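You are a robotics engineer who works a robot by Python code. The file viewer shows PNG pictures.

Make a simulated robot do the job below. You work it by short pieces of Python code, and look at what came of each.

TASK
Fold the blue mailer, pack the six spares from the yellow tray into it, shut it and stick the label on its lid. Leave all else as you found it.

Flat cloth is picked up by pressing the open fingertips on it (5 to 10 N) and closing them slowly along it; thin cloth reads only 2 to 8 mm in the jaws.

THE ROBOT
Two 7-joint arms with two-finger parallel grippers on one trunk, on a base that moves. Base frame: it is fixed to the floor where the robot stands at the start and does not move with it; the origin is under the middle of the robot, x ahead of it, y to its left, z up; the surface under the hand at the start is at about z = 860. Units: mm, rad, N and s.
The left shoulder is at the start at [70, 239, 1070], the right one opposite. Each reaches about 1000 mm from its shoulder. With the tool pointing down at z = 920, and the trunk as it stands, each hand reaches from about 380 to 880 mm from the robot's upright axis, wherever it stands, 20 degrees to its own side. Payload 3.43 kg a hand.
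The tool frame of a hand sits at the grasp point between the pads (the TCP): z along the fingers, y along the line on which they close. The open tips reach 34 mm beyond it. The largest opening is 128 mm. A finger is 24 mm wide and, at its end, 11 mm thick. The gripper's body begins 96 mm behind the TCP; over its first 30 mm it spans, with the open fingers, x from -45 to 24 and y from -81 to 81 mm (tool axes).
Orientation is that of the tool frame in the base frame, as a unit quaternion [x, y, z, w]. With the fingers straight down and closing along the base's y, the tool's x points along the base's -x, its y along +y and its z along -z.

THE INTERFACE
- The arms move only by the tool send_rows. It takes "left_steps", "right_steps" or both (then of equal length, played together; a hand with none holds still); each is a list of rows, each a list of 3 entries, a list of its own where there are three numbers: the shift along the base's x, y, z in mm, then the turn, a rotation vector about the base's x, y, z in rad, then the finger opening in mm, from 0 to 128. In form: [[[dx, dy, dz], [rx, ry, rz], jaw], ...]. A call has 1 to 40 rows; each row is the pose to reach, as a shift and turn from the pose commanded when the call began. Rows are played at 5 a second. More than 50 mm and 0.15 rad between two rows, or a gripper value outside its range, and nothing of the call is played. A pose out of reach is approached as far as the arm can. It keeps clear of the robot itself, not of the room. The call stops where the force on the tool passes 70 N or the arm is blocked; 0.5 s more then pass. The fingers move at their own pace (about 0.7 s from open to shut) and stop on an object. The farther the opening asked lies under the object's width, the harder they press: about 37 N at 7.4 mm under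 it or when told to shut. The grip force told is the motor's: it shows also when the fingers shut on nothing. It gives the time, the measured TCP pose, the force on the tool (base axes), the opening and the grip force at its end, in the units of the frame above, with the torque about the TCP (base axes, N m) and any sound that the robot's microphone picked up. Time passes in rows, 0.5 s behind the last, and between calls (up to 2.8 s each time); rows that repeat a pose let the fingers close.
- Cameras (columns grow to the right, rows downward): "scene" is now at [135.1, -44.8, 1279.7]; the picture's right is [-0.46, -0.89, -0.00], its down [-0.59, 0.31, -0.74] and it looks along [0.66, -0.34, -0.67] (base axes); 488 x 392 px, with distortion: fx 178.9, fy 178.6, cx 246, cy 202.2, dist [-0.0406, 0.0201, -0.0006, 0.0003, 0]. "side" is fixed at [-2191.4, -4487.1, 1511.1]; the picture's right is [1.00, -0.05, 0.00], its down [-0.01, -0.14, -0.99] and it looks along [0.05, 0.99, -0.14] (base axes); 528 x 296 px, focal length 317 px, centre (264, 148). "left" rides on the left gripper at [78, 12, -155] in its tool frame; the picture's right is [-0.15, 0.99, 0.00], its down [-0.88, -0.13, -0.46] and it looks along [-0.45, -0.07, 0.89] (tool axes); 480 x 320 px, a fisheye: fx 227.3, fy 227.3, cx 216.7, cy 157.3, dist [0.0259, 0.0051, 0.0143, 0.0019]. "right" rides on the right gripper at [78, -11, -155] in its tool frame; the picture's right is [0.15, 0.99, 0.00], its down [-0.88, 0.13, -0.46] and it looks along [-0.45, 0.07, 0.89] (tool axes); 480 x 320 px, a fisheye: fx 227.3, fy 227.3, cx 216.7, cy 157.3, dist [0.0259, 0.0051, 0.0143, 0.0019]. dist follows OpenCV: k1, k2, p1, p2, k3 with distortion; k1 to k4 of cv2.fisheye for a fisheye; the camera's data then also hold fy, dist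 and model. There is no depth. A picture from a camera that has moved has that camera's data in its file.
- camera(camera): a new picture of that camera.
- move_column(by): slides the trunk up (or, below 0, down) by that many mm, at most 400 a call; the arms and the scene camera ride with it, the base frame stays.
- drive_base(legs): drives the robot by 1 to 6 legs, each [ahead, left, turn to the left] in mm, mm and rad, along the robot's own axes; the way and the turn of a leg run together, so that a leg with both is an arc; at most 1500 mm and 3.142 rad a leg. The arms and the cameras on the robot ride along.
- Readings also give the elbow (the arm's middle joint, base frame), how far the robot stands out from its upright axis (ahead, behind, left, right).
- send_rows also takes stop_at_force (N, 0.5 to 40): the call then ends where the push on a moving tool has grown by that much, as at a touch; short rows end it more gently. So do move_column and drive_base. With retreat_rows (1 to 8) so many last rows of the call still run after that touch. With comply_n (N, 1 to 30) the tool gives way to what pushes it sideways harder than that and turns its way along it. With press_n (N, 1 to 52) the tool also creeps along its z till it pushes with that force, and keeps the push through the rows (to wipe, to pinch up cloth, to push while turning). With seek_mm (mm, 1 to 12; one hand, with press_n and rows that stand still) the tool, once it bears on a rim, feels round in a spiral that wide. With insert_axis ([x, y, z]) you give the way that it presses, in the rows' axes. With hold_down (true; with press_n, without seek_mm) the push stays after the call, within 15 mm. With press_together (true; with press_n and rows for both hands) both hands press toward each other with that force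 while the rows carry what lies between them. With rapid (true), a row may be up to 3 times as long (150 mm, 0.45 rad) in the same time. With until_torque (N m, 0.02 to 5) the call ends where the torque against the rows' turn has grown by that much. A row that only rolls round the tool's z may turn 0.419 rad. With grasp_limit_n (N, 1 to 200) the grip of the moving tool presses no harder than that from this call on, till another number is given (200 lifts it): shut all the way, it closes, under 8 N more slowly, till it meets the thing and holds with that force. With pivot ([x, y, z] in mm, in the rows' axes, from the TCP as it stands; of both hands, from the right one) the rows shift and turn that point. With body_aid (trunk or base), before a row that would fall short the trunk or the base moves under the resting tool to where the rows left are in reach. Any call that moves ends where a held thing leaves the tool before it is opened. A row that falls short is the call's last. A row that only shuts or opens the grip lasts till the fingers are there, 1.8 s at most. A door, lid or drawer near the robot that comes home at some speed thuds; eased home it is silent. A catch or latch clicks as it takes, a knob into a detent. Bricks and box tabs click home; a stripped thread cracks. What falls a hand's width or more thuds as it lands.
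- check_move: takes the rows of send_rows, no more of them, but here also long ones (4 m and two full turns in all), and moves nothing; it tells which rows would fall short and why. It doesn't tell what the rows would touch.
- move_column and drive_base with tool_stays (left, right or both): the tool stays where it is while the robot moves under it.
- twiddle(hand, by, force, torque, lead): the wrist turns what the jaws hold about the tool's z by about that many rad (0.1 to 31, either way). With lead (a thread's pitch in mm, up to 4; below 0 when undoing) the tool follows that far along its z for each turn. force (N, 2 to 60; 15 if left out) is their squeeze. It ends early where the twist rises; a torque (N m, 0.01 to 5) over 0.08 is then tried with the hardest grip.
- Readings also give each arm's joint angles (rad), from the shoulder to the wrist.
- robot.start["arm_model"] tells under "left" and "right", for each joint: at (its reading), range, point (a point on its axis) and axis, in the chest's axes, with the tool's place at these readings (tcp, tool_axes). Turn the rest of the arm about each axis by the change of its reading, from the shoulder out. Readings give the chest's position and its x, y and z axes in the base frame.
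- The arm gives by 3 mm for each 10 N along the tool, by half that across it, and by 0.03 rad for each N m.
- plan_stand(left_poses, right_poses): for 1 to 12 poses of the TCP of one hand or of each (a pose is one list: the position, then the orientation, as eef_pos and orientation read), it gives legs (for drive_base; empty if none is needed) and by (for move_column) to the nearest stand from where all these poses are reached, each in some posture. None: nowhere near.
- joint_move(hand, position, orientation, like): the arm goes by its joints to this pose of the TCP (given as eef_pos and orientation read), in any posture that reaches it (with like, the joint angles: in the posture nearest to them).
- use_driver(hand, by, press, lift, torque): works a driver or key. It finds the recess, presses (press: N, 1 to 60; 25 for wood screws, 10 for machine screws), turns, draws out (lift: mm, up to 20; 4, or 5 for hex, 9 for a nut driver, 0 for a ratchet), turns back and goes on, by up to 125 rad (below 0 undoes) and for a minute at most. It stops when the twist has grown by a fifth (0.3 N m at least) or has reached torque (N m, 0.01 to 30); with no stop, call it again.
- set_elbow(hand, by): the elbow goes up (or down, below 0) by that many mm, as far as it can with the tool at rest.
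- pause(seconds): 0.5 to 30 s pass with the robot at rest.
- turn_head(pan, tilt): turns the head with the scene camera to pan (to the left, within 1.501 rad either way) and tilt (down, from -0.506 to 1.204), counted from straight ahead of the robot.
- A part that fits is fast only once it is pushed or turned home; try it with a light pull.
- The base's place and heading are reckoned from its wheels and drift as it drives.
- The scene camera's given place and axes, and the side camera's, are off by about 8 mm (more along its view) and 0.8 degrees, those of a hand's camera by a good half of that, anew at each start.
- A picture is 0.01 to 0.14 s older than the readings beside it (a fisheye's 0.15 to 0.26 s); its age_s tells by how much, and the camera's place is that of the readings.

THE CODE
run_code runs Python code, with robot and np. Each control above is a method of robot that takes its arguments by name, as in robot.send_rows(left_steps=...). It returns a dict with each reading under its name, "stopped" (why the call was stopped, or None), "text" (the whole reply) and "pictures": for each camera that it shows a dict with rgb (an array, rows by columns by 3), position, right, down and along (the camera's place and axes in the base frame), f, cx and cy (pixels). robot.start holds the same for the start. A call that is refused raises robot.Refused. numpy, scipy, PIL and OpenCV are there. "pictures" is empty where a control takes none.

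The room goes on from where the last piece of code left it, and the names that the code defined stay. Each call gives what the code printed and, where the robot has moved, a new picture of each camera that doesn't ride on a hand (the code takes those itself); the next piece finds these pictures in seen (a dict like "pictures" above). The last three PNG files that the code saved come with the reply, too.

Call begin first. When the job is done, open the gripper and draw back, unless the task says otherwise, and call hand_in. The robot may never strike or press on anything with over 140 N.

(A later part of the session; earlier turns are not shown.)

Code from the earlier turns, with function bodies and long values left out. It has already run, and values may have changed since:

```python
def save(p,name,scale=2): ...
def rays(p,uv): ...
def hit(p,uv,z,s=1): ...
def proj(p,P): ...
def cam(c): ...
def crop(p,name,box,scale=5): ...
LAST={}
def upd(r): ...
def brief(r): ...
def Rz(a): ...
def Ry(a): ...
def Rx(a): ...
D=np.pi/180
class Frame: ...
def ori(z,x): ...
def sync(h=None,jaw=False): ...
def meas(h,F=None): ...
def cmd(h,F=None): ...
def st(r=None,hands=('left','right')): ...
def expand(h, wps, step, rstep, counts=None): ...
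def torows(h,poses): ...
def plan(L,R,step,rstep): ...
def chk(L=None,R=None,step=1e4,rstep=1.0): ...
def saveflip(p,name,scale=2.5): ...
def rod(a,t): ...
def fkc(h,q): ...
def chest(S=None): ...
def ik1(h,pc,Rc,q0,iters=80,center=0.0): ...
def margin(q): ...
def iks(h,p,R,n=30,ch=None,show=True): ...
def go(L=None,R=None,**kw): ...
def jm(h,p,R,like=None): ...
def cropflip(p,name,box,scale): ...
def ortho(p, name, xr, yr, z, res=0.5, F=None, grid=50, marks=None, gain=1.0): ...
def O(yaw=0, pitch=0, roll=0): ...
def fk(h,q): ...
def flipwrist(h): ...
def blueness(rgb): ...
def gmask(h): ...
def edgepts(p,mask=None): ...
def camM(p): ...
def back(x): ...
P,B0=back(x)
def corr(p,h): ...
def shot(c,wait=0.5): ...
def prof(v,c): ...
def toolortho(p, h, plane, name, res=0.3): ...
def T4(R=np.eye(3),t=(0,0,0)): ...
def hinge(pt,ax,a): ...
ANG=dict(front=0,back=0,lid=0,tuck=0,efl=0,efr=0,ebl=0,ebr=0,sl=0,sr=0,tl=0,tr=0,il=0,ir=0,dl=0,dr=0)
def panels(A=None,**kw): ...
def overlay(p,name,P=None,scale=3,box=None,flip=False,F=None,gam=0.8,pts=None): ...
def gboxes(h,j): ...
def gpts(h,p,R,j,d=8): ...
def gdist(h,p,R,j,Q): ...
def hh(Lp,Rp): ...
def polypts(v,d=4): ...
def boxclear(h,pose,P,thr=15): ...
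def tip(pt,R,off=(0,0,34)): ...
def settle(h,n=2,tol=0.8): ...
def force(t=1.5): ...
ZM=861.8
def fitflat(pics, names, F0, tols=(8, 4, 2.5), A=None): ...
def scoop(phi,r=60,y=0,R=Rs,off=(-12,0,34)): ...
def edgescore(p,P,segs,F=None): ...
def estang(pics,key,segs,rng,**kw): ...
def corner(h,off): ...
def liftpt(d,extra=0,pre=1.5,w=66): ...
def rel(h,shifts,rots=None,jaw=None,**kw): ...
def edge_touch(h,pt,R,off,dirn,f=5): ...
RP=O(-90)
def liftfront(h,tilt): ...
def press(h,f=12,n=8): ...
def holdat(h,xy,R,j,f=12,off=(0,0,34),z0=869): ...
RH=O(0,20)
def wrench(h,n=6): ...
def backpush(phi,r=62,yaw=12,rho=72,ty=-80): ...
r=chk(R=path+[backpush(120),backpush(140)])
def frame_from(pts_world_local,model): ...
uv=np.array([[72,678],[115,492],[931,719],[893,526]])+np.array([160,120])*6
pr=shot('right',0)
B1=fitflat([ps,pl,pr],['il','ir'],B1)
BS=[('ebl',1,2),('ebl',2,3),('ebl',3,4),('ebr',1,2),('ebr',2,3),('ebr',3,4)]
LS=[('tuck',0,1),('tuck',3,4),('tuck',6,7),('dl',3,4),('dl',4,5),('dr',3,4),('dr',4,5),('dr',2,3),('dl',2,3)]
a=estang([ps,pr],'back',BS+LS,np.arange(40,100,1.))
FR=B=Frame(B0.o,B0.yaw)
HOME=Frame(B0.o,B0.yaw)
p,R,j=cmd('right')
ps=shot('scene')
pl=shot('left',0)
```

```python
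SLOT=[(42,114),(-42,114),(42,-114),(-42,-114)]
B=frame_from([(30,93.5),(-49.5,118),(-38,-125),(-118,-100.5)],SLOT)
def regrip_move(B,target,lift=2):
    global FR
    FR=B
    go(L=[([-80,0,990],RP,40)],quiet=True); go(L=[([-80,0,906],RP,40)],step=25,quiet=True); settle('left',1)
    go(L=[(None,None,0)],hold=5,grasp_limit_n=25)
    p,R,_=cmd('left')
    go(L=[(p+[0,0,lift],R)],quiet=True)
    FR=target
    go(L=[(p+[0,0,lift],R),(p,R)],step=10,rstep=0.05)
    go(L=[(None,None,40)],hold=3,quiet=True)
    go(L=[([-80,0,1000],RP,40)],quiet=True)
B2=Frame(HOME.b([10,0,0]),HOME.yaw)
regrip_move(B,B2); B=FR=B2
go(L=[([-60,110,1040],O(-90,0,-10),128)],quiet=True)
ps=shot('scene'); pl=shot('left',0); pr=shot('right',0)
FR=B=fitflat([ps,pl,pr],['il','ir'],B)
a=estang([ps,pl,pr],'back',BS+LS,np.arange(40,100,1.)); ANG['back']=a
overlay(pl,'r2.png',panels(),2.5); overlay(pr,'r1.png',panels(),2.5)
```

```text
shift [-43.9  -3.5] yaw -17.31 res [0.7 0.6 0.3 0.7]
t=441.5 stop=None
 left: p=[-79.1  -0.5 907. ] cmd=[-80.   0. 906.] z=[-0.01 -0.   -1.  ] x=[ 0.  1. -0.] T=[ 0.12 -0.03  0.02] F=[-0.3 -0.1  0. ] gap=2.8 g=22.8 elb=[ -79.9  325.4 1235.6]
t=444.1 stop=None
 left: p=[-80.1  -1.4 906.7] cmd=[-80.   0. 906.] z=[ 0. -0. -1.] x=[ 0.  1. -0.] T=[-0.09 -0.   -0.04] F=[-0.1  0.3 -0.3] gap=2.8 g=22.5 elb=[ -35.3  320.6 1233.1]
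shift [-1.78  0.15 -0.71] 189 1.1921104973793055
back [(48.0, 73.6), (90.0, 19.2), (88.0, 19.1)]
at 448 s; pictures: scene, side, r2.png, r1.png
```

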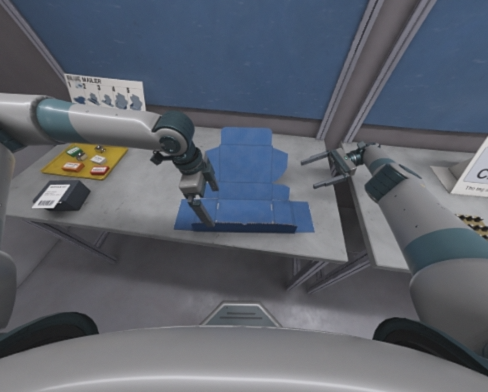

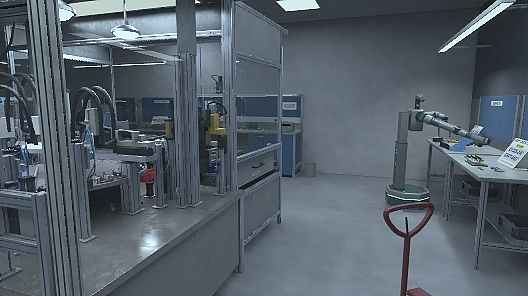

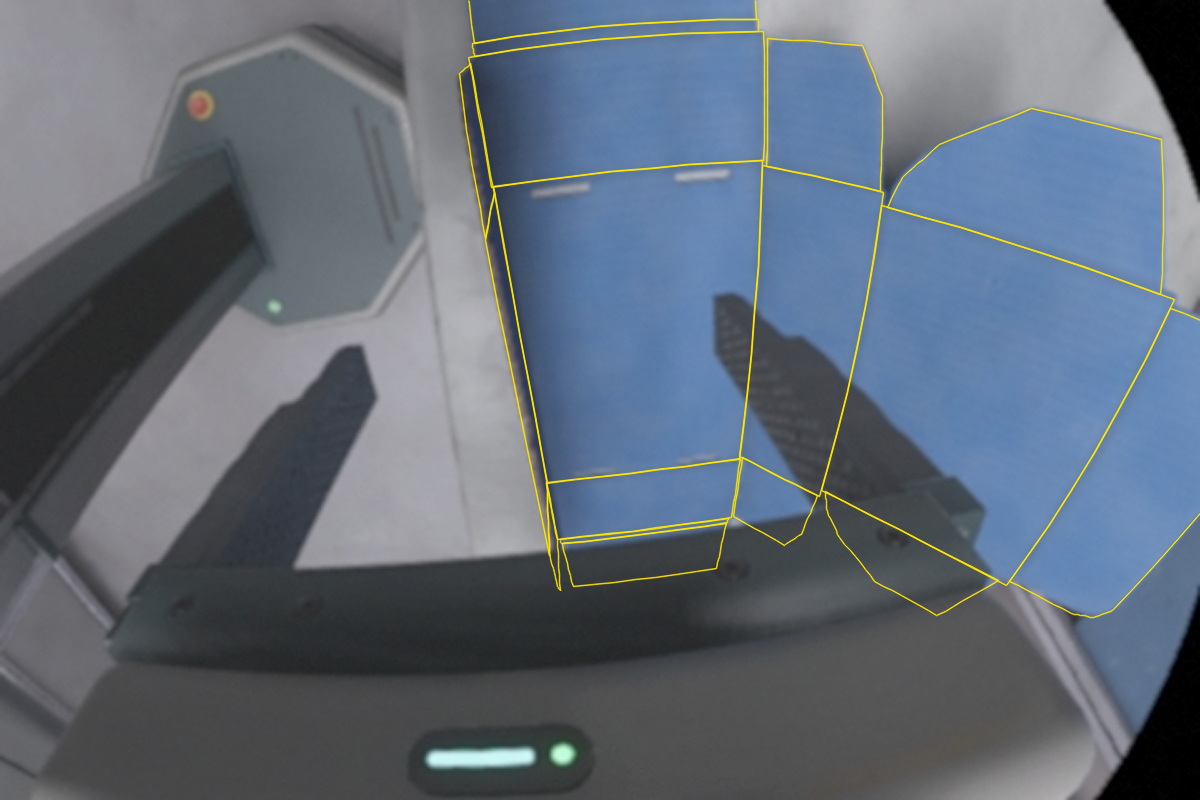

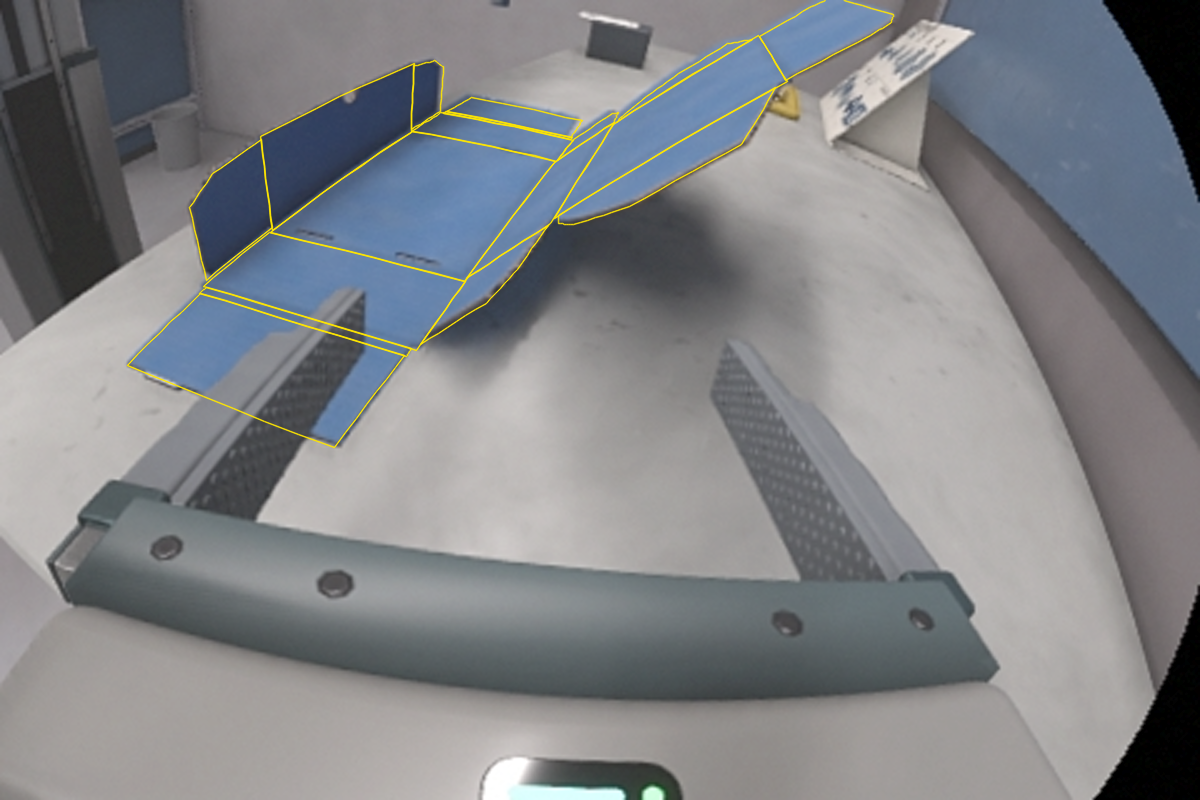

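```python
def rollpath(h,R,j,H,ax,p0,a0,a1,nrm0,da=5,sel=None):
    # move the tool with the wall's material point under the contact (no slip). nrm0: outer normal at a0
    H=np.array(H,float); ax=np.array(ax,float); L=gpts(h,np.zeros(3),R,j,3); p=np.array(p0,float); out={a0:p.copy()}
    s=np.sign(a1-a0); a=a0
    while (a1-a)*s>1e-6:
        n=rod(ax,(a+s*0.5-a0)*D)@nrm0; Q=L+p
        if sel: Q=Q[sel(Q)]
        c=Q[np.argmin((Q-H)@n)]
        p=p+(rod(ax,s*D)@(c-H)-(c-H)); a+=s; out[a]=p.copy()
    return out
r=upd(robot.move_column(by=-50)); sync()
w=backpush(48,72,15,78); Rb=w[1]
BP=rollpath('right',Rb,0,[79.2,0,ZM],[0,-1,0],w[0],48,150,np.array([np.sin(48*D),0,-np.cos(48*D)]),sel=lambda Q:Q[:,1]>-116)
for a in (48,60,75,90,105,120,140,150): print(a,BP[a],boxclear('right',(BP[a],Rb,0),panels(back=a),8))
n48=np.array([np.sin(48*D),0,-np.cos(48*D)])
go(R=[([190,-290,950],Rb,0)],hold=3,quiet=True)
go(L=[([-50,20,1030],O(-45,10),128),([-15,0,960],RH,128)],quiet=True)
holdat('left',(-5,0),RH,128,f=14,off=(12,0,34))
chk(R=[(BP[48]+n48*12+[10,-130,15],Rb),(BP[48]+n48*12,Rb),(BP[90],Rb),(BP[145],Rb)])
```

```text
48 [ 149.2 -112.1  910.5] {'back': (1.6, 7), 'lid': (1.8, 7), 'ebr': (7.8, 8), 'dr': (-0.0, 8)}
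60 [ 137.  -112.1  919.8] {'back': (1.6, 7), 'lid': (2.1, 7), 'ebr': (7.8, 8), 'dr': (2.1, 8)}
75 [ 119.5 -112.1  927.4] {'back': (1.6, 7), 'lid': (2.1, 7), 'ebr': (7.8, 8), 'dr': (4.4, 8)}
90 [ 100.6 -112.1  930.3] {'back': (1.6, 7), 'lid': (2.1, 7), 'ebr': (7.6, 8), 'dr': (6.8, 8)}
105 [  86.4 -112.1  929. ] {'back': (2.1, 7), 'lid': (6.7, 7)}
120 [  74.3 -112.1  924.4] {'back': (2.2, 7)}
140 [  60.7 -112.1  913.7] {'back': (2.2, 7)}
150 [  55.6 -112.1  906.8] {'back': (2.2, 7)}
t=451.1 stop=None right hand out of reach, approached as far as the arm can: row 1 (row 1: the arm is stretched; short by 24.0 mm and 0.052 rad)
 right: p=[ 169.9 -294.3  907.4] cmd=[ 169.9 -294.3  907.4] z=[-0.21  0.93 -0.29] x=[-0.07  0.28  0.96] T=[-0.    0.01  0.  ] F=[ 0.5 -1.1 -0.3] gap=0.3 g=27.7 elb=[ -71.8 -382.3 1100.5]
t=459.8 stop=None
 left: p=[ -7.    0.2 898.6] cmd=[ -7.    0.2 898.6] z=[ 0.35  0.   -0.94] x=[-0.94 -0.   -0.35] T=[-0.02  0.01 -0.02] F=[-0.4  2.3 14.1] gap=127.7 g=0.1 elb=[ -36.8  324.8 1194.3]
every row is in reach
at 460 s; pictures: scene, side
```

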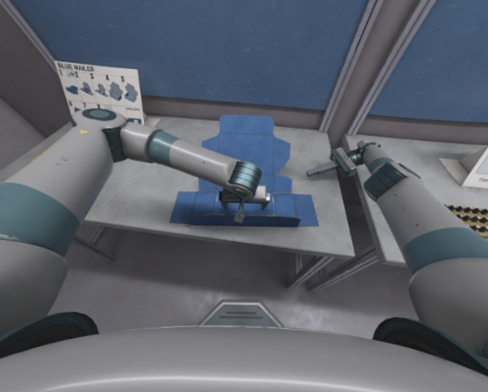

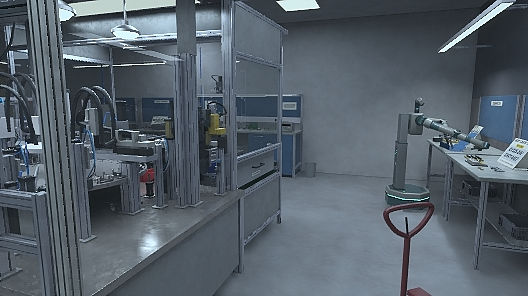

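```python
go(R=[(BP[48]+n48*12+[0,-130,15],Rb),(BP[48]+n48*10,Rb)],step=20,quiet=True); settle('right',1)
prev=48
go(R=[(BP[48],Rb)],step=5,quiet=True)
for a in (60,75,90,105):
    r=go(R=[(BP[k],Rb) for k in range(prev+3,a+1,3)],step=8,quiet=True); prev=a
    f=force(0.8); print(a,r['stopped'],f,meas('left')[0],meas('right')[0]-BP[a])
    if r['stopped'] or np.linalg.norm(f['right'])>9: break
pr=shot('right',0); overlay(pr,'r1.png',panels(back=prev),2.5)
```

```text
60 None {'left': array([-0.8,  1.5, 13.6]), 'right': array([ 1.1, -0.2, -0.3])} [ -7.    0.1 898.6] [-0.4  0.2  2. ]
75 None {'left': array([-0.8,  0.9, 13.6]), 'right': array([ 2. ,  1.7, -0.8])} [ -7.    0.1 898.6] [0.7 0.2 1.1]
90 None {'left': array([-1. ,  1.1, 13.9]), 'right': array([ 2.8,  1.4, -1.1])} [ -7.    0.1 898.6] [ 2.  -0.3  0.9]
105 None {'left': array([-1.6,  1.2, 13.9]), 'right': array([ 3.6, -0.1,  0.2])} [ -7.1  -0.1 898.6] [ 1.9 -0.3  1.6]
at 473 s; pictures: scene, side, r1.png
```

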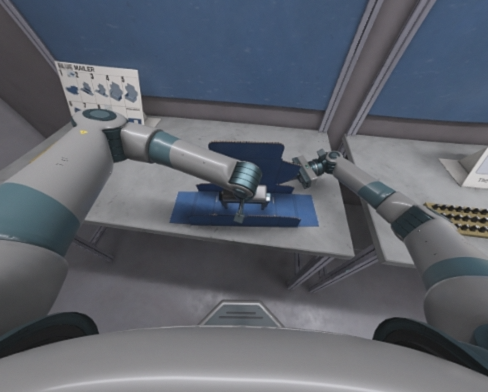

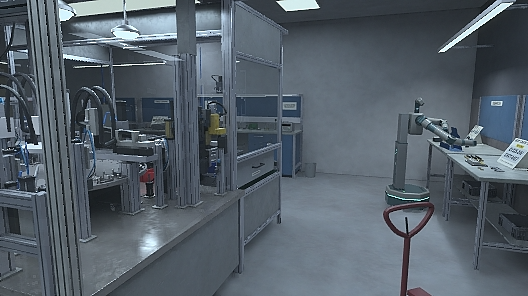

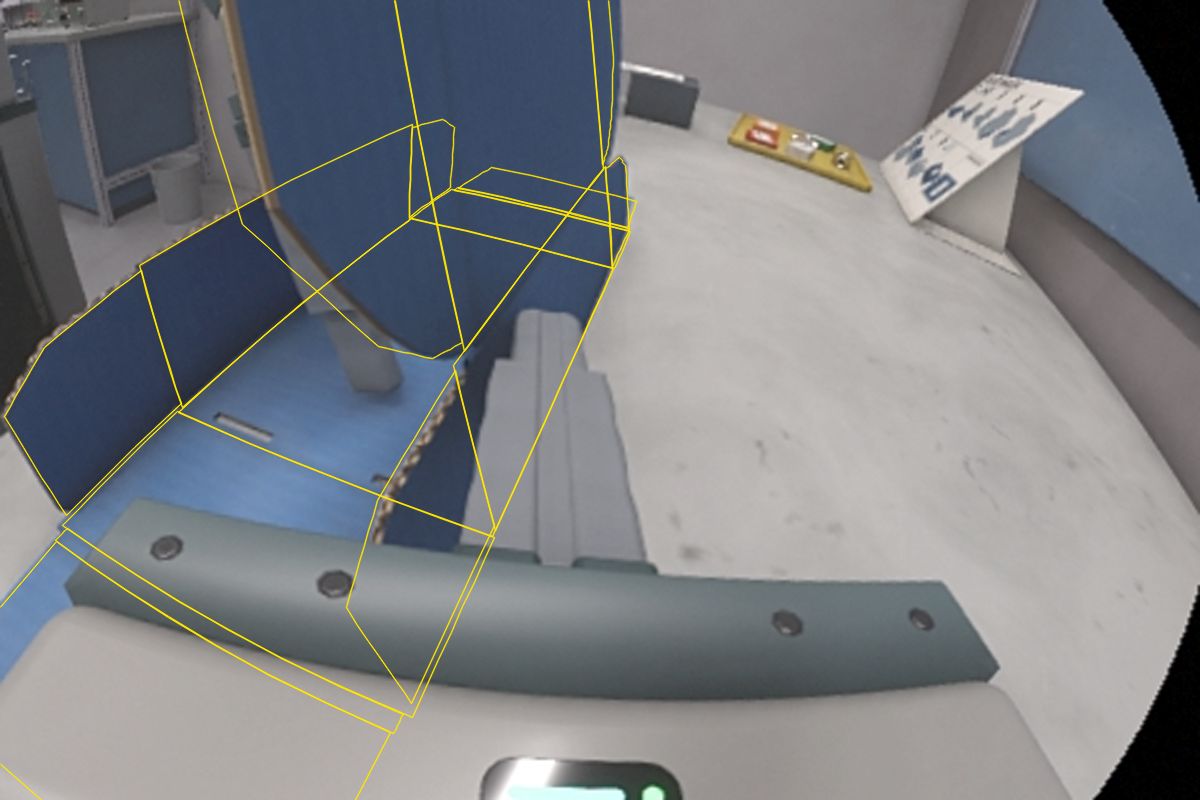

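```python
go(R=[(BP[k],Rb) for k in range(100,54,-5)],step=8,quiet=True)
p,R,j=cmd('left'); go(L=[(p+[0,0,8],R),(p+[-30,0,100],R)],quiet=True)
Rf=O(0,45); CF=(-12,0,34)
fence=tip([-82.5,-30,878.5],Rf,CF)
for a in (130,140,148): print(boxclear('left',(fence,Rf,128),panels(back=a,lid=6),30), hh((fence,Rf,128),(BP[a],Rb,0)))
path=[([-100,-10,1000],O(0,25)),(fence+[-25,0,50],O(0,35)),(fence+[-12,0,8],Rf),(fence+[-4,0,1],Rf)]
r=chk(L=path)
if 'every row' in r['text']:
    go(L=path,step=20); settle('left',2); print(corner('left',CF))
    ps=shot('scene'); pr=shot('right',0); pl=shot('left',0)
    a=estang([ps,pr],'back',BS+LS,np.arange(40,100,1.)); ANG['back']=a
    overlay(pl,'r1.png',panels(),2.5,flip=True)
```

```text
{'floor': (14.1, 5), 'front': (3.3, 5), 'efr': (13.2, 7), 'sr': (20.8, 7)} 133.14970141426286
{'floor': (14.1, 5), 'front': (3.3, 5), 'tuck': (20.2, 1), 'efr': (13.2, 7), 'sr': (20.8, 7)} 126.03473434792053
{'floor': (14.1, 5), 'front': (3.3, 5), 'tuck': (-7.9, 1), 'efr': (13.2, 7), 'sr': (20.8, 7)} 121.21670934318497
every row is in reach
t=480.0 stop=None
 left: p=[-121.6  -29.4  893.3] cmd=[-119.   -30.   895.1] z=[ 0.7  -0.   -0.71] x=[-0.71  0.   -0.7 ] T=[0.05 0.04 0.08] F=[-6.2  0.4  9.1] gap=127.7 g=0.0 elb=[ -36.7  154.6 1195.9]
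[-85.2 -29.5 878.5]
back [(64.0, 50.8), (49.0, 25.1), (45.0, 22.8)]
at 482 s; pictures: scene, side, r1.png
```

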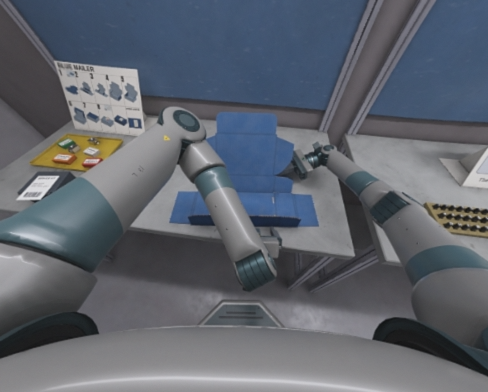

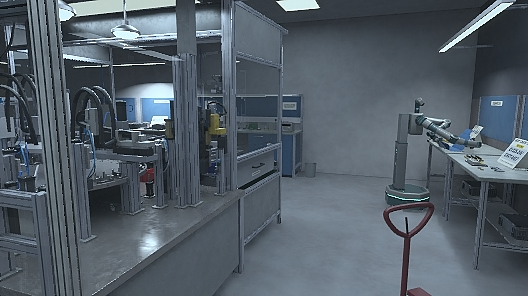

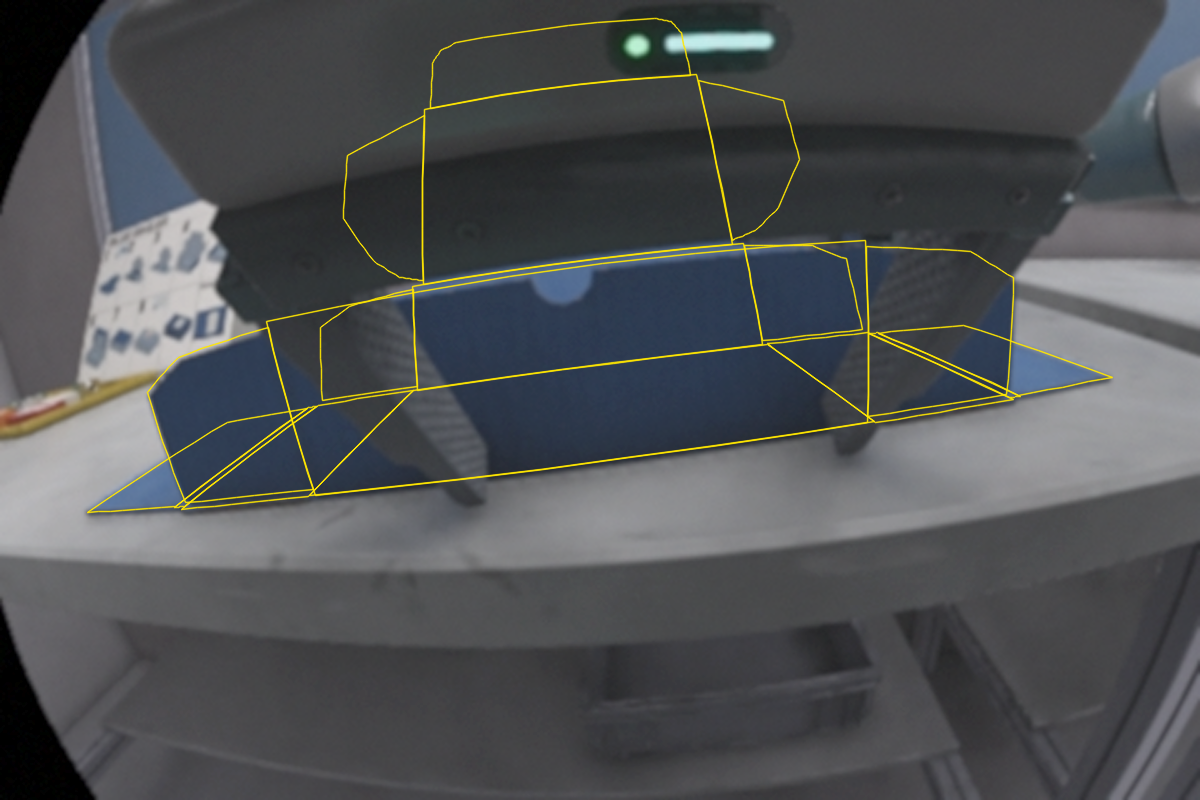

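```python
rel('left',[[0,0,4]]*2)
r=upd(robot.set_elbow(hand='left',by=-110)); sync('left'); st(r,['left']); print(corner('left',CF))
def armclear(h,P):
    _,_,pts=fk(h,LAST[h+'_joint angles']); S=np.vstack([np.linspace(pts[1],pts[3],20),np.linspace(pts[3],pts[5],20)])
    Q=np.vstack([polypts(v,15) for v in P.values()])
    return np.linalg.norm(S[:,None]-Q[None],axis=2).min()
print([round(armclear('left',panels(back=a))) for a in (100,115,130,145)])
d=np.array([-82.5,-30,880])-corner('left',CF); rel('left',[d/2,d,d]); print(corner('left',CF),force(0.8))
```

```text
t=482.9 stop=None
 left: p=[-118.   -28.7  897.7] cmd=[-118.   -28.7  897.7] z=[ 0.7  -0.   -0.71] x=[-0.71  0.   -0.7 ] T=[ 0.02  0.05 -0.01] F=[-0.1 -0.1  0.8] gap=127.9 g=0.0 elb=[ -34.4  152.7 1196.8]
t=483.9 stop=None
 left: p=[-117.9  -28.7  897.8] cmd=[-117.9  -28.7  897.8] z=[ 0.7   0.   -0.71] x=[-0.71  0.   -0.7 ] T=[ 0.01 -0.02  0.05] F=[-0.8  0.2  0.8] gap=127.9 g=0.1 elb=[ -40.5  190.8 1139.9]
[-85.5 -28.7 881.9]
[111, 65, 36, 66]
t=484.7 stop=None
 left: p=[-113.4  -30.5  896.6] cmd=[-113.4  -30.5  896.6] z=[ 0.7  -0.   -0.71] x=[-0.71  0.   -0.7 ] T=[ 0.02 -0.01  0.  ] F=[0.1 0.9 0.3] gap=127.9 g=0.0 elb=[ -37.1  181.9 1161.3]
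[-80.9 -30.5 880.9] {'left': array([0.1, 0. , 0.2]), 'right': array([-0.2, -0.2, -0.1])}
at 486 s; pictures: scene, side
```

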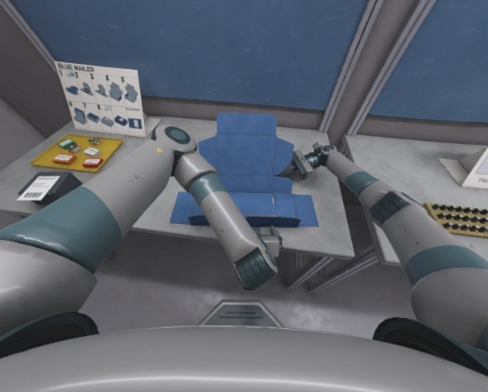

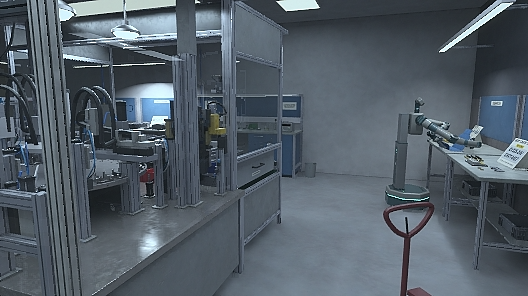

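```python
print(LAST['left_joint angles'],LAST['right_joint angles'],B.l(chest()[0]))
def shifted(dx,dy,th,dz=0):
    c,A=chest(); return c+A@np.array([dx,dy,0])+[0,0,dz], Rz(th)@A
def solve(h,p,R,ch,q0=None):
    c,A=ch; q,e=ik1(h,A.T@(FR.b(p)-c),A.T@FR.R@R,q0 if q0 is not None else LAST[h+'_joint angles'])
    return q,e,FR.l(c+fkc(h,q)[2]@A.T)
Q=np.vstack([polypts(v,15) for a in (100,110,120,130,140,148) for v in panels(back=a).values()])
for dx,dy,th in [(0,0,0),(-50,0,0.3),(-80,0,0.4),(-100,-30,0.5),(-60,-60,0.4)]:
    ch=shifted(dx,dy,th); q,e,pts=solve('left',fence,Rf,ch); S=np.vstack([np.linspace(pts[1],pts[3],20),np.linspace(pts[3],pts[5],20)])
    q2,e2,pts2=solve('right',BP[58],Rb,ch)
    print(dx,dy,th,'elb',pts[3],'clear %.0f'%np.linalg.norm(S[:,None]-Q[None],axis=2).min(),'m',margin(q).min().round(2),round(e,3),'| right',margin(q2).min().round(2),round(e2,3),q2[3].round(2))
```

```text
[1.395, -0.082, -2.108, 2.34, 0.606, -1.976, 2.478] [0.958, 0.511, -1.049, 0.942, 2.41, -1.456, 1.426] [-515.7    0.4 1250.4]
0 0 0 elb [ -36.3  182.  1156.6] clear 38 m 0.04 0.0 | right 0.45 0.0 0.95
-50 0 0.3 elb [-150.3  253.9 1189.6] clear 98 m 0.17 0.001 | right 0.33 0.0 1.02
-80 0 0.4 elb [-204.8  269.8 1197.1] clear 114 m 0.11 0.0 | right 0.28 0.0 0.93
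-100 -30 0.5 elb [-252.1  274.3 1205.5] clear 115 m 0.11 0.0 | right 0.24 0.0 0.94
-60 -60 0.4 elb [-189.   261.1 1205.8] clear 113 m 0.23 0.0 | right 0.3 0.0 1.12
at 486 s; pictures: none, as the robot has not moved
```

```python
rel('left',[[-8,0,10],[-15,0,20]])
go(R=[(BP[55]+[5,0,-3],Rb)],quiet=True)
r=upd(robot.drive_base(legs=[[-60,-40,0],[0,0,0.35]],tool_stays='both')); sync(); st(r)
print(LAST['robot x, y, heading'],[round(armclear('left',panels(back=a))) for a in (100,115,130,145)])
r=upd(robot.turn_head(pan=-0.28,tilt=0.95))
ps=shot('scene'); pl=shot('left',0); pr=shot('right',0)
B1=fitflat([ps,pl,pr],['il','ir'],B)
overlay(pl,'r1.png',panels(),2.5,flip=True); overlay(ps,'r2.png',panels(),6,box=(160,100,340,240))
```

```text
t=486.5 stop=None
 left: p=[-129.2  -30.1  914.5] cmd=[-129.2  -30.1  914.5] z=[ 0.7   0.   -0.71] x=[-0.71  0.   -0.7 ] T=[-0.01 -0.01  0.03] F=[ 0.5 -1.  -0.1] gap=127.9 g=0.0 elb=[ -37.4  164.2 1183.4]
t=489.4 stop=None cut short: leg 1
 left: p=[-129.2  -30.6  914.5] cmd=[-129.2  -30.6  914.5] z=[ 0.7  -0.   -0.71] x=[-0.71  0.   -0.7 ] T=[-0.02  0.01  0.  ] F=[ 0.2 -0.   0.2] gap=127.9 g=0.0 elb=[ -76.4  190.9 1212.8]
 right: p=[ 149.4 -112.6  913.2] cmd=[ 149.4 -112.6  913.2] z=[-0.25  0.94 -0.21] x=[-0.05  0.2   0.98] T=[ 0.01  0.02 -0.02] F=[0.1 0.  0.5] gap=0.3 g=27.9 elb=[-117.2 -347.4 1071.2]
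[26.8, -132.3, -0.252] [150, 106, 88, 110]
shift [ 0.67 -1.16  0.21] 254 0.9229131894629437
at 491 s; pictures: scene, side, r1.png, r2.png
```

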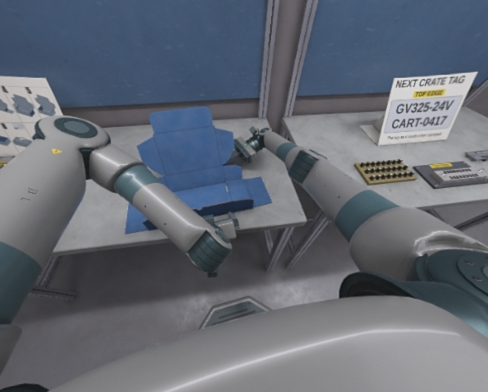

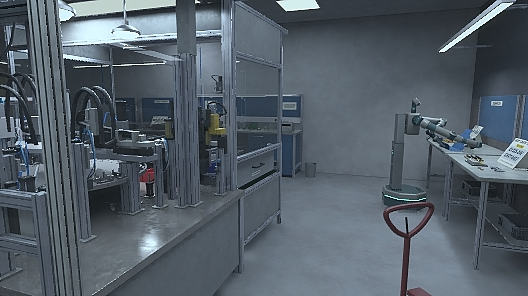

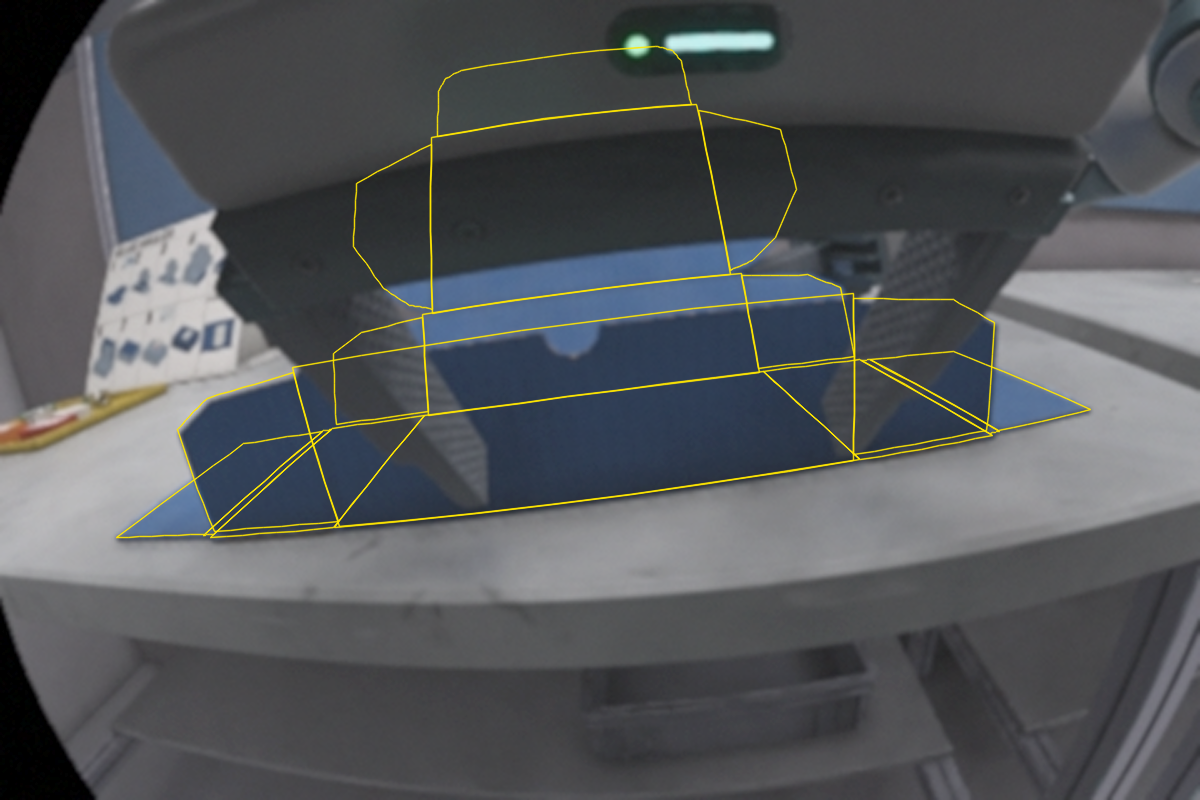

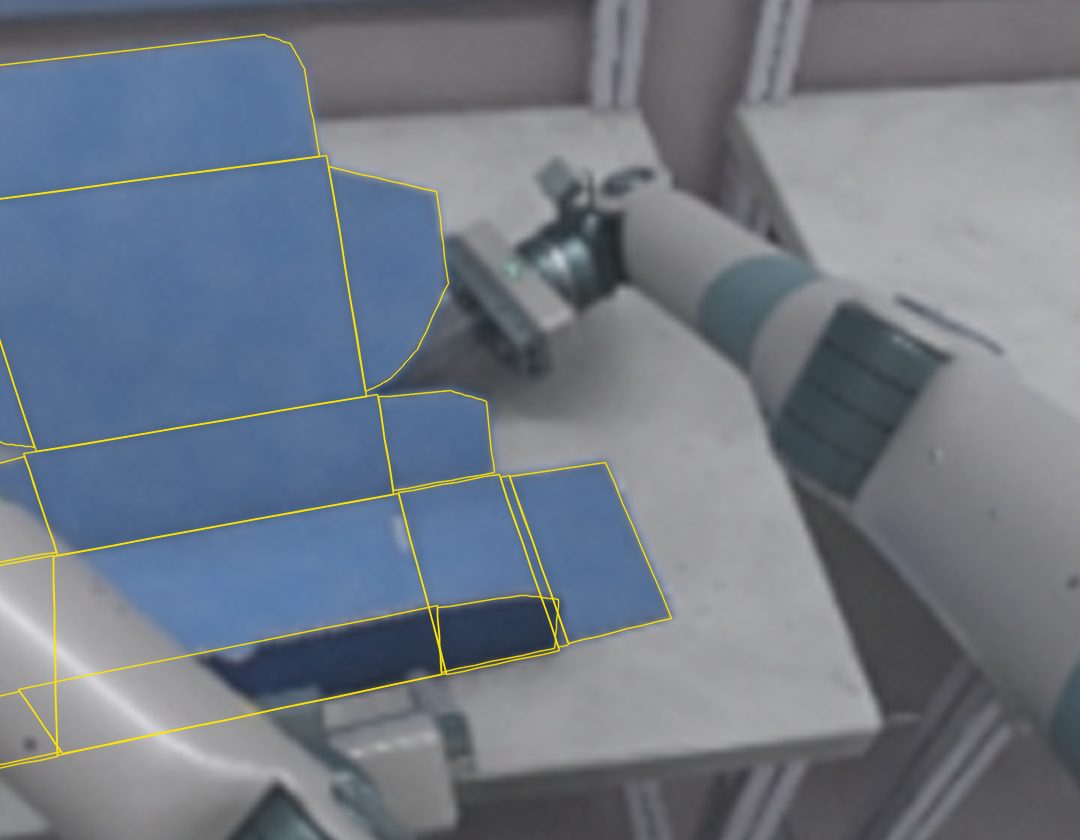

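```python
r=upd(robot.turn_head(pan=0.03,tilt=0.95))
go(L=[(fence+[-3,0,6],Rf),(fence+[0,0,3],Rf)],step=8,hold=2); print(corner('left',CF),[round(armclear('left',panels(back=a))) for a in (115,130,145)])
def sweep_back(stages,start=58):
    prev=start
    for a in stages:
        r=go(R=[(BP[k],Rb) for k in list(range(prev+4,a,4))+[a]],step=8,quiet=True); prev=a
        f=force(0.6); print(a,r['stopped'],f,meas('right')[0]-BP[a])
        if r['stopped'] or np.linalg.norm(f['right'])>10: break
    return prev
prev=sweep_back((85,105,120,132,140))
ps=shot('scene',0); pr=shot('right',0)
a=estang([pr],'back',[('ebr',1,2),('ebr',2,3),('ebr',3,4)],np.arange(115,150,1.))
overlay(pr,'r1.png',panels(back=a),2.5)
```

```text
t=493.6 stop=None
 left: p=[-114.4  -30.2  898.8] cmd=[-115.   -30.   897.1] z=[ 0.71  0.   -0.71] x=[-0.71  0.   -0.71] T=[ 0.01 -0.06  0.01] F=[-0.2 -0.1  0.1] gap=127.9 g=0.0 elb=[ -76.4  202.9 1201. ]
[-81.8 -30.2 883.3] [103, 77, 93]
85 None {'left': array([-1.2, -0. , -0. ]), 'right': array([1.5, 0.2, 1.3])} [-2.4 -0.6  0.2]
105 None {'left': array([-2.5, -0. , -0.6]), 'right': array([3.4, 0.2, 1.7])} [-1.  -0.5  0.2]
120 None {'left': array([-1.9, -0.4, -0.2]), 'right': array([2.3, 0.4, 4.4])} [-1.5 -0.9  2.6]
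132 None {'left': array([-1.8,  0. , -0.6]), 'right': array([ 1.6, -0.1,  5. ])} [-0.5 -1.   2.8]
140 None {'left': array([-1.8,  0.5, -0.8]), 'right': array([ 2. , -0.3,  5.3])} [-1.6 -0.4  4.1]
back [(148.0, 10.3), (115.0, 4.4), (140.0, 2.3)]
at 503 s; pictures: scene, side, r1.png
```

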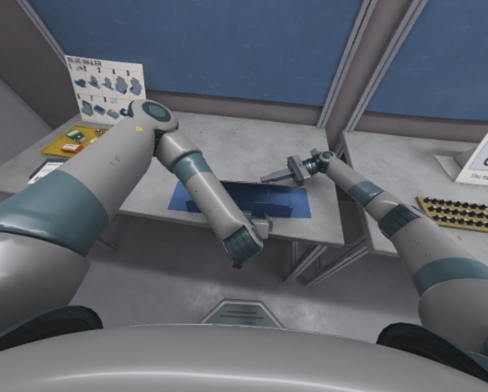

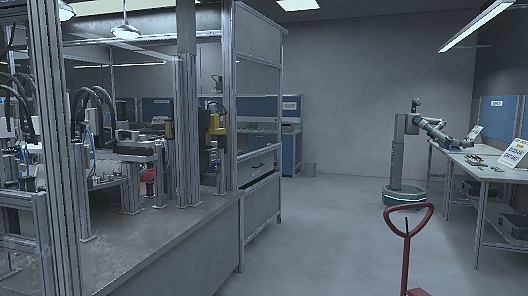

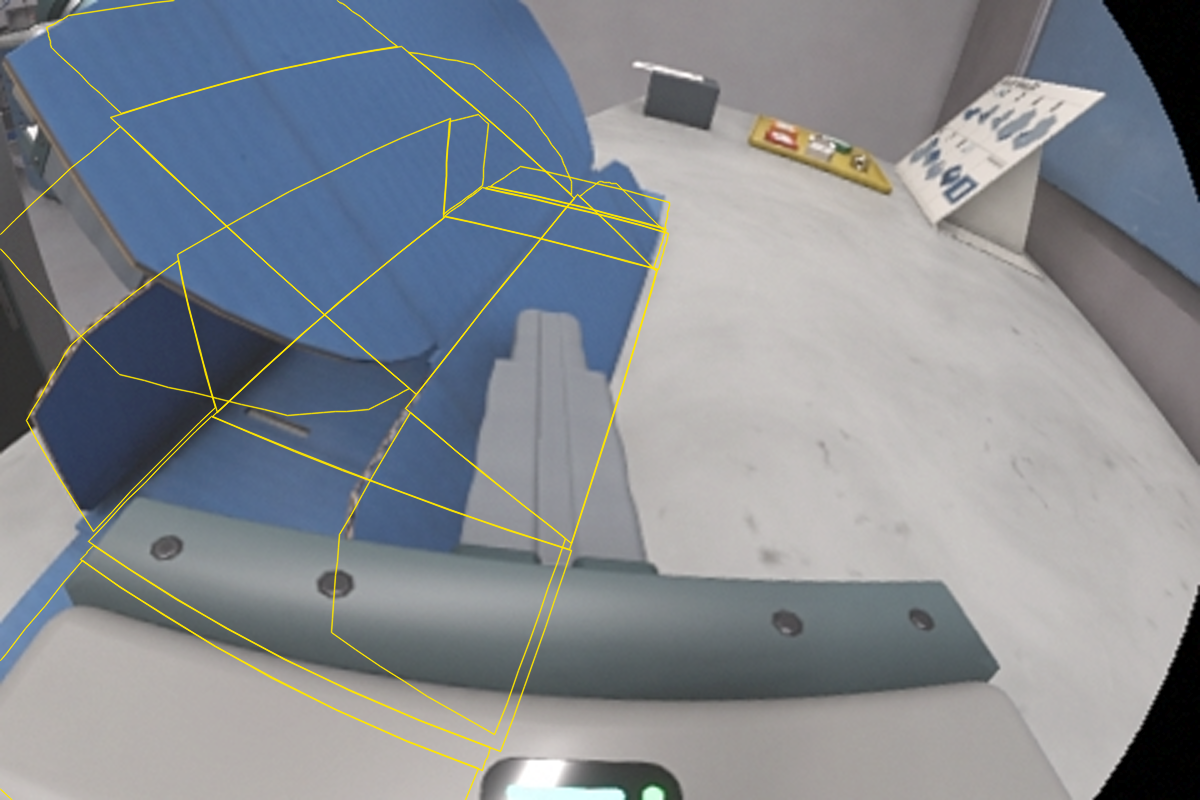

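```python
def unsweep(prev,to=70):
    go(R=[(BP[k],Rb) for k in range(prev-5,to-1,-5)],step=8,quiet=True)
    ps=shot('scene'); pr=shot('right',0); pl=shot('left',0)
    B1=fitflat([ps,pl,pr],['il','ir'],B)
    return ps,pr,pl,B1
ps,pr,pl,B1=unsweep(prev)
FR=B1
a=estang([ps,pr],'back',BS+LS,np.arange(70,110,0.5)); ANG['back']=a
overlay(pr,'r1.png',panels(),2.5); overlay(ps,'r2.png',panels(),6,box=(160,100,340,240))
FR=B
```

```text
shift [-1.79 -2.29 -0.52] 233 1.1910965780047404
back [(94.0, 41.0), (101.0, 25.3), (108.0, 21.5)]
at 507 s; pictures: scene, side, r1.png, r2.png
```

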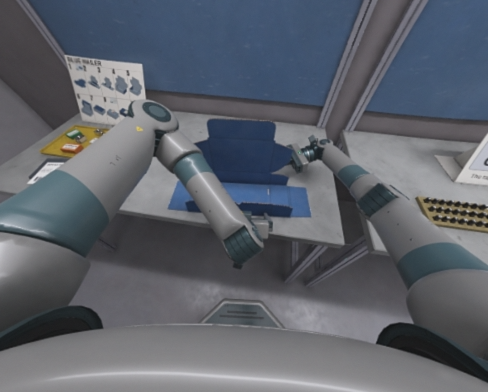

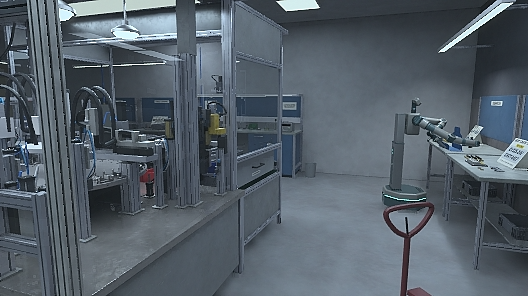

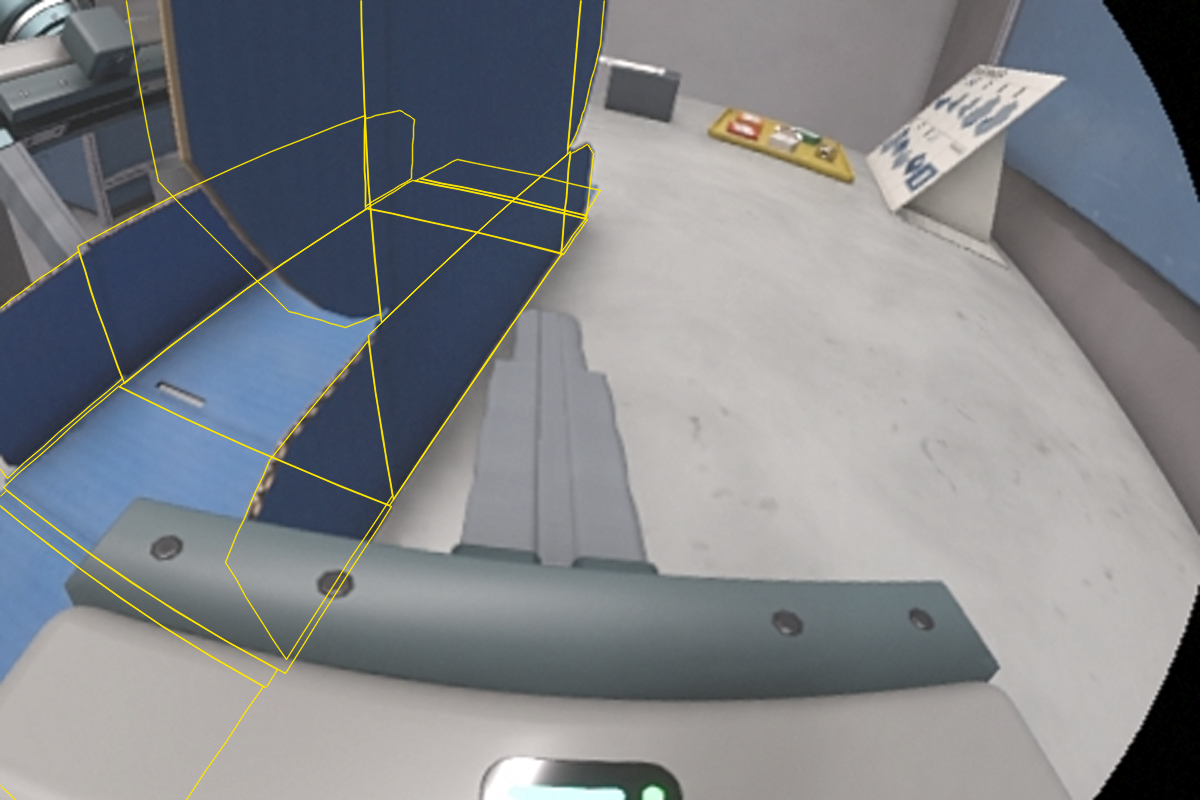

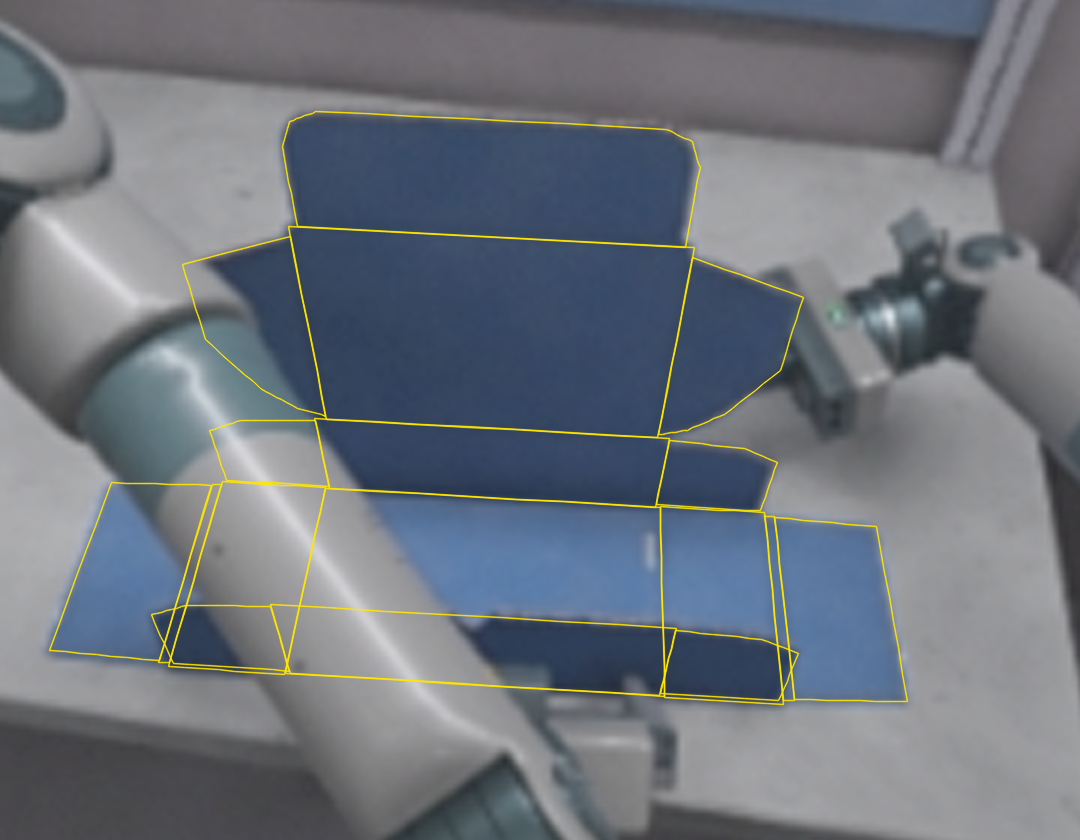

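```python
FR=B=B1; ANG['back']=92
Rp=O(-90,0,80)
p,R,j=cmd('right')
go(L=[([-150,-10,960],O(0,35)),([-100,30,1060],O(0,30))],R=[(p+[0,-80,10],R),(p+[-10,-160,20],R)],quiet=True)
go(L=[(None,None,0)],R=[(tip([78,-225,930],Rp),Rp,44)],quiet=True,hold=2); settle('right',1)
pr=shot('right'); 
a=estang([pr],'back',BS,np.arange(80,105,0.5))
overlay(pr,'r1.png',panels(),2.5,pts=[[78,-75,905]])
RL=O(0,50)
def lidpush(a,r=125):
    u=np.array([np.sin(a*D),0,np.cos(a*D)]); n=np.array([-np.cos(a*D),0,np.sin(a*D)])
    c=np.array([78,0,936])+u*r+n*1.5
    off=CF if a<40 else (12,0,34)
    return tip(c,RL,CF)
chk(L=[(lidpush(-8),RL),(lidpush(25),RL),(lidpush(55),RL)],R=[(tip([78,-75,905],Rp),Rp)]*3)
print(hh((lidpush(55),RL,0),(tip([78,-75,905],Rp),Rp,3)))
```

```text
back [(94.5, 38.1), (90.5, 35.1), (85.5, 28.4)]
every row is in reach
120.85402096899462
at 514 s; pictures: scene, side, r1.png
```

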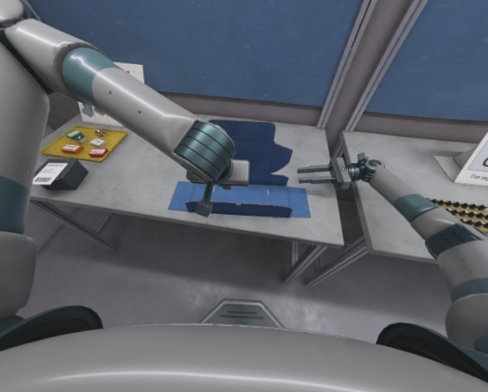

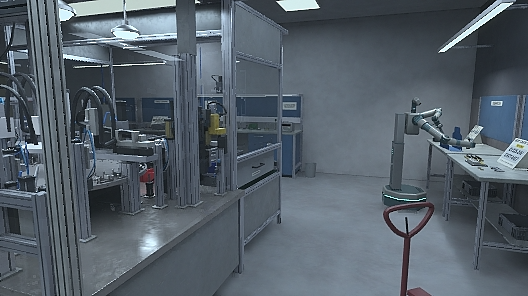

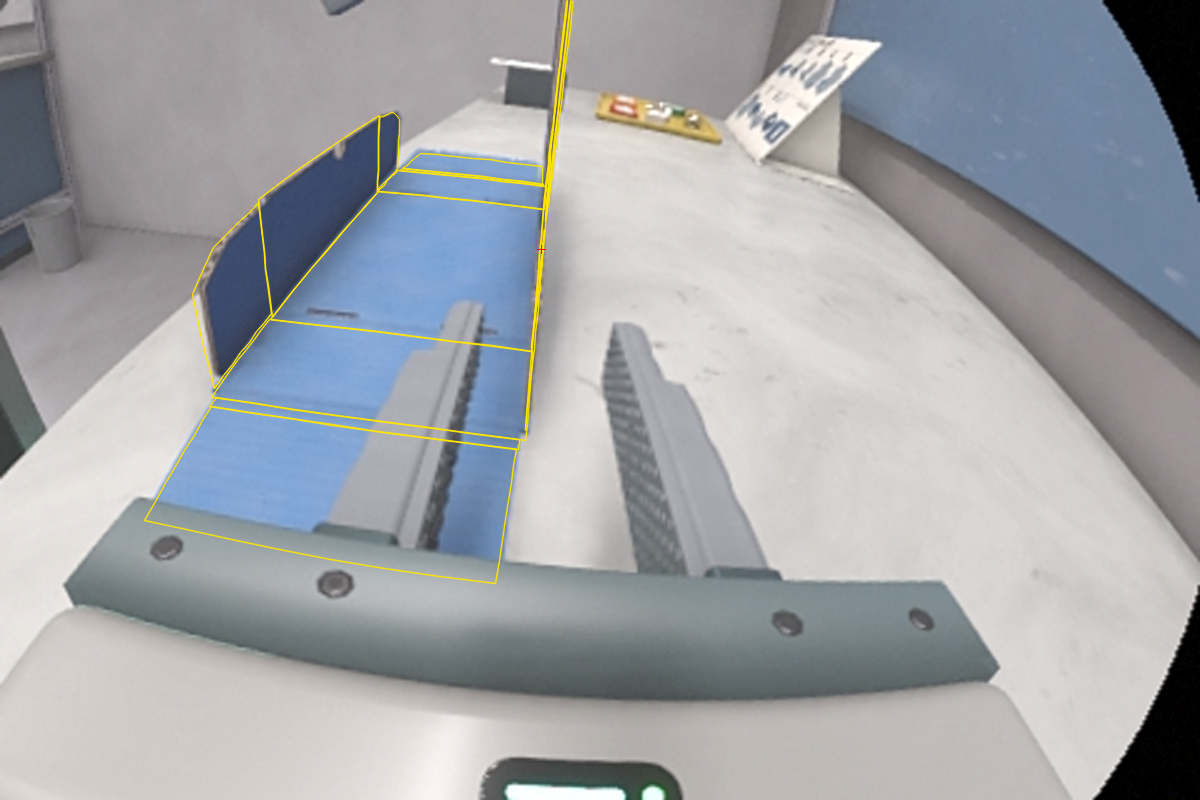

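```python
go(R=[(tip([78,-200,925],Rp),Rp),(tip([78,-75,903],Rp),Rp)],step=20,quiet=True); settle('right',1)
go(R=[(None,None,0)],hold=5,grasp_limit_n=35)
oy=np.array([0,-45,0])
go(L=[(lidpush(-8)+oy,RL)],step=20,quiet=True)
prev=-8
for a in (15,30,42,52):
    r=go(L=[(lidpush(k)+oy,RL) for k in list(range(prev+4,a,4))+[a]],step=10,quiet=True); prev=a
    f=force(0.8); print(a,r['stopped'],f)
    if r['stopped'] or np.linalg.norm(f['left'])>5: break
pr=shot('right',0); overlay(pr,'r1.png',panels(lid=-prev),2.5)
go(L=[(lidpush(k)+oy,RL) for k in range(prev-5,-10,-5)],step=12,quiet=True)
pr=shot('right'); ps=shot('scene',0)
a=estang([pr,ps],'lid',LS,np.arange(-45,10,1.)); overlay(pr,'r2.png',panels(lid=a),2.5)
```

```text
t=519.0 stop=None
 right: p=[  80.9 -108.3  906.9] cmd=[  78.  -108.5  908.9] z=[ 0.    0.98 -0.17] x=[0.   0.17 0.98] T=[-0.04  0.04 -0.07] F=[-0.1  1.1 -0.4] gap=2.5 g=36.5 elb=[-221.5 -493.  1004. ]
15 None {'left': array([-1.9, -0.1,  0.2]), 'right': array([ 2.2, -0.1,  1.6])}
30 None {'left': array([-2.1,  0.1,  0.9]), 'right': array([ 2.5, -0.7,  1.4])}
42 None {'left': array([-2. , -0.4,  1.7]), 'right': array([ 2.3, -0.3,  1.3])}
52 None {'left': array([-1.4,  0.1,  2. ]), 'right': array([ 2. , -0.4,  1.6])}
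lid [(-33.0, 42.2), (2.0, 12.6), (4.0, 12.1)]
at 532 s; pictures: scene, side, r1.png, r2.png
```

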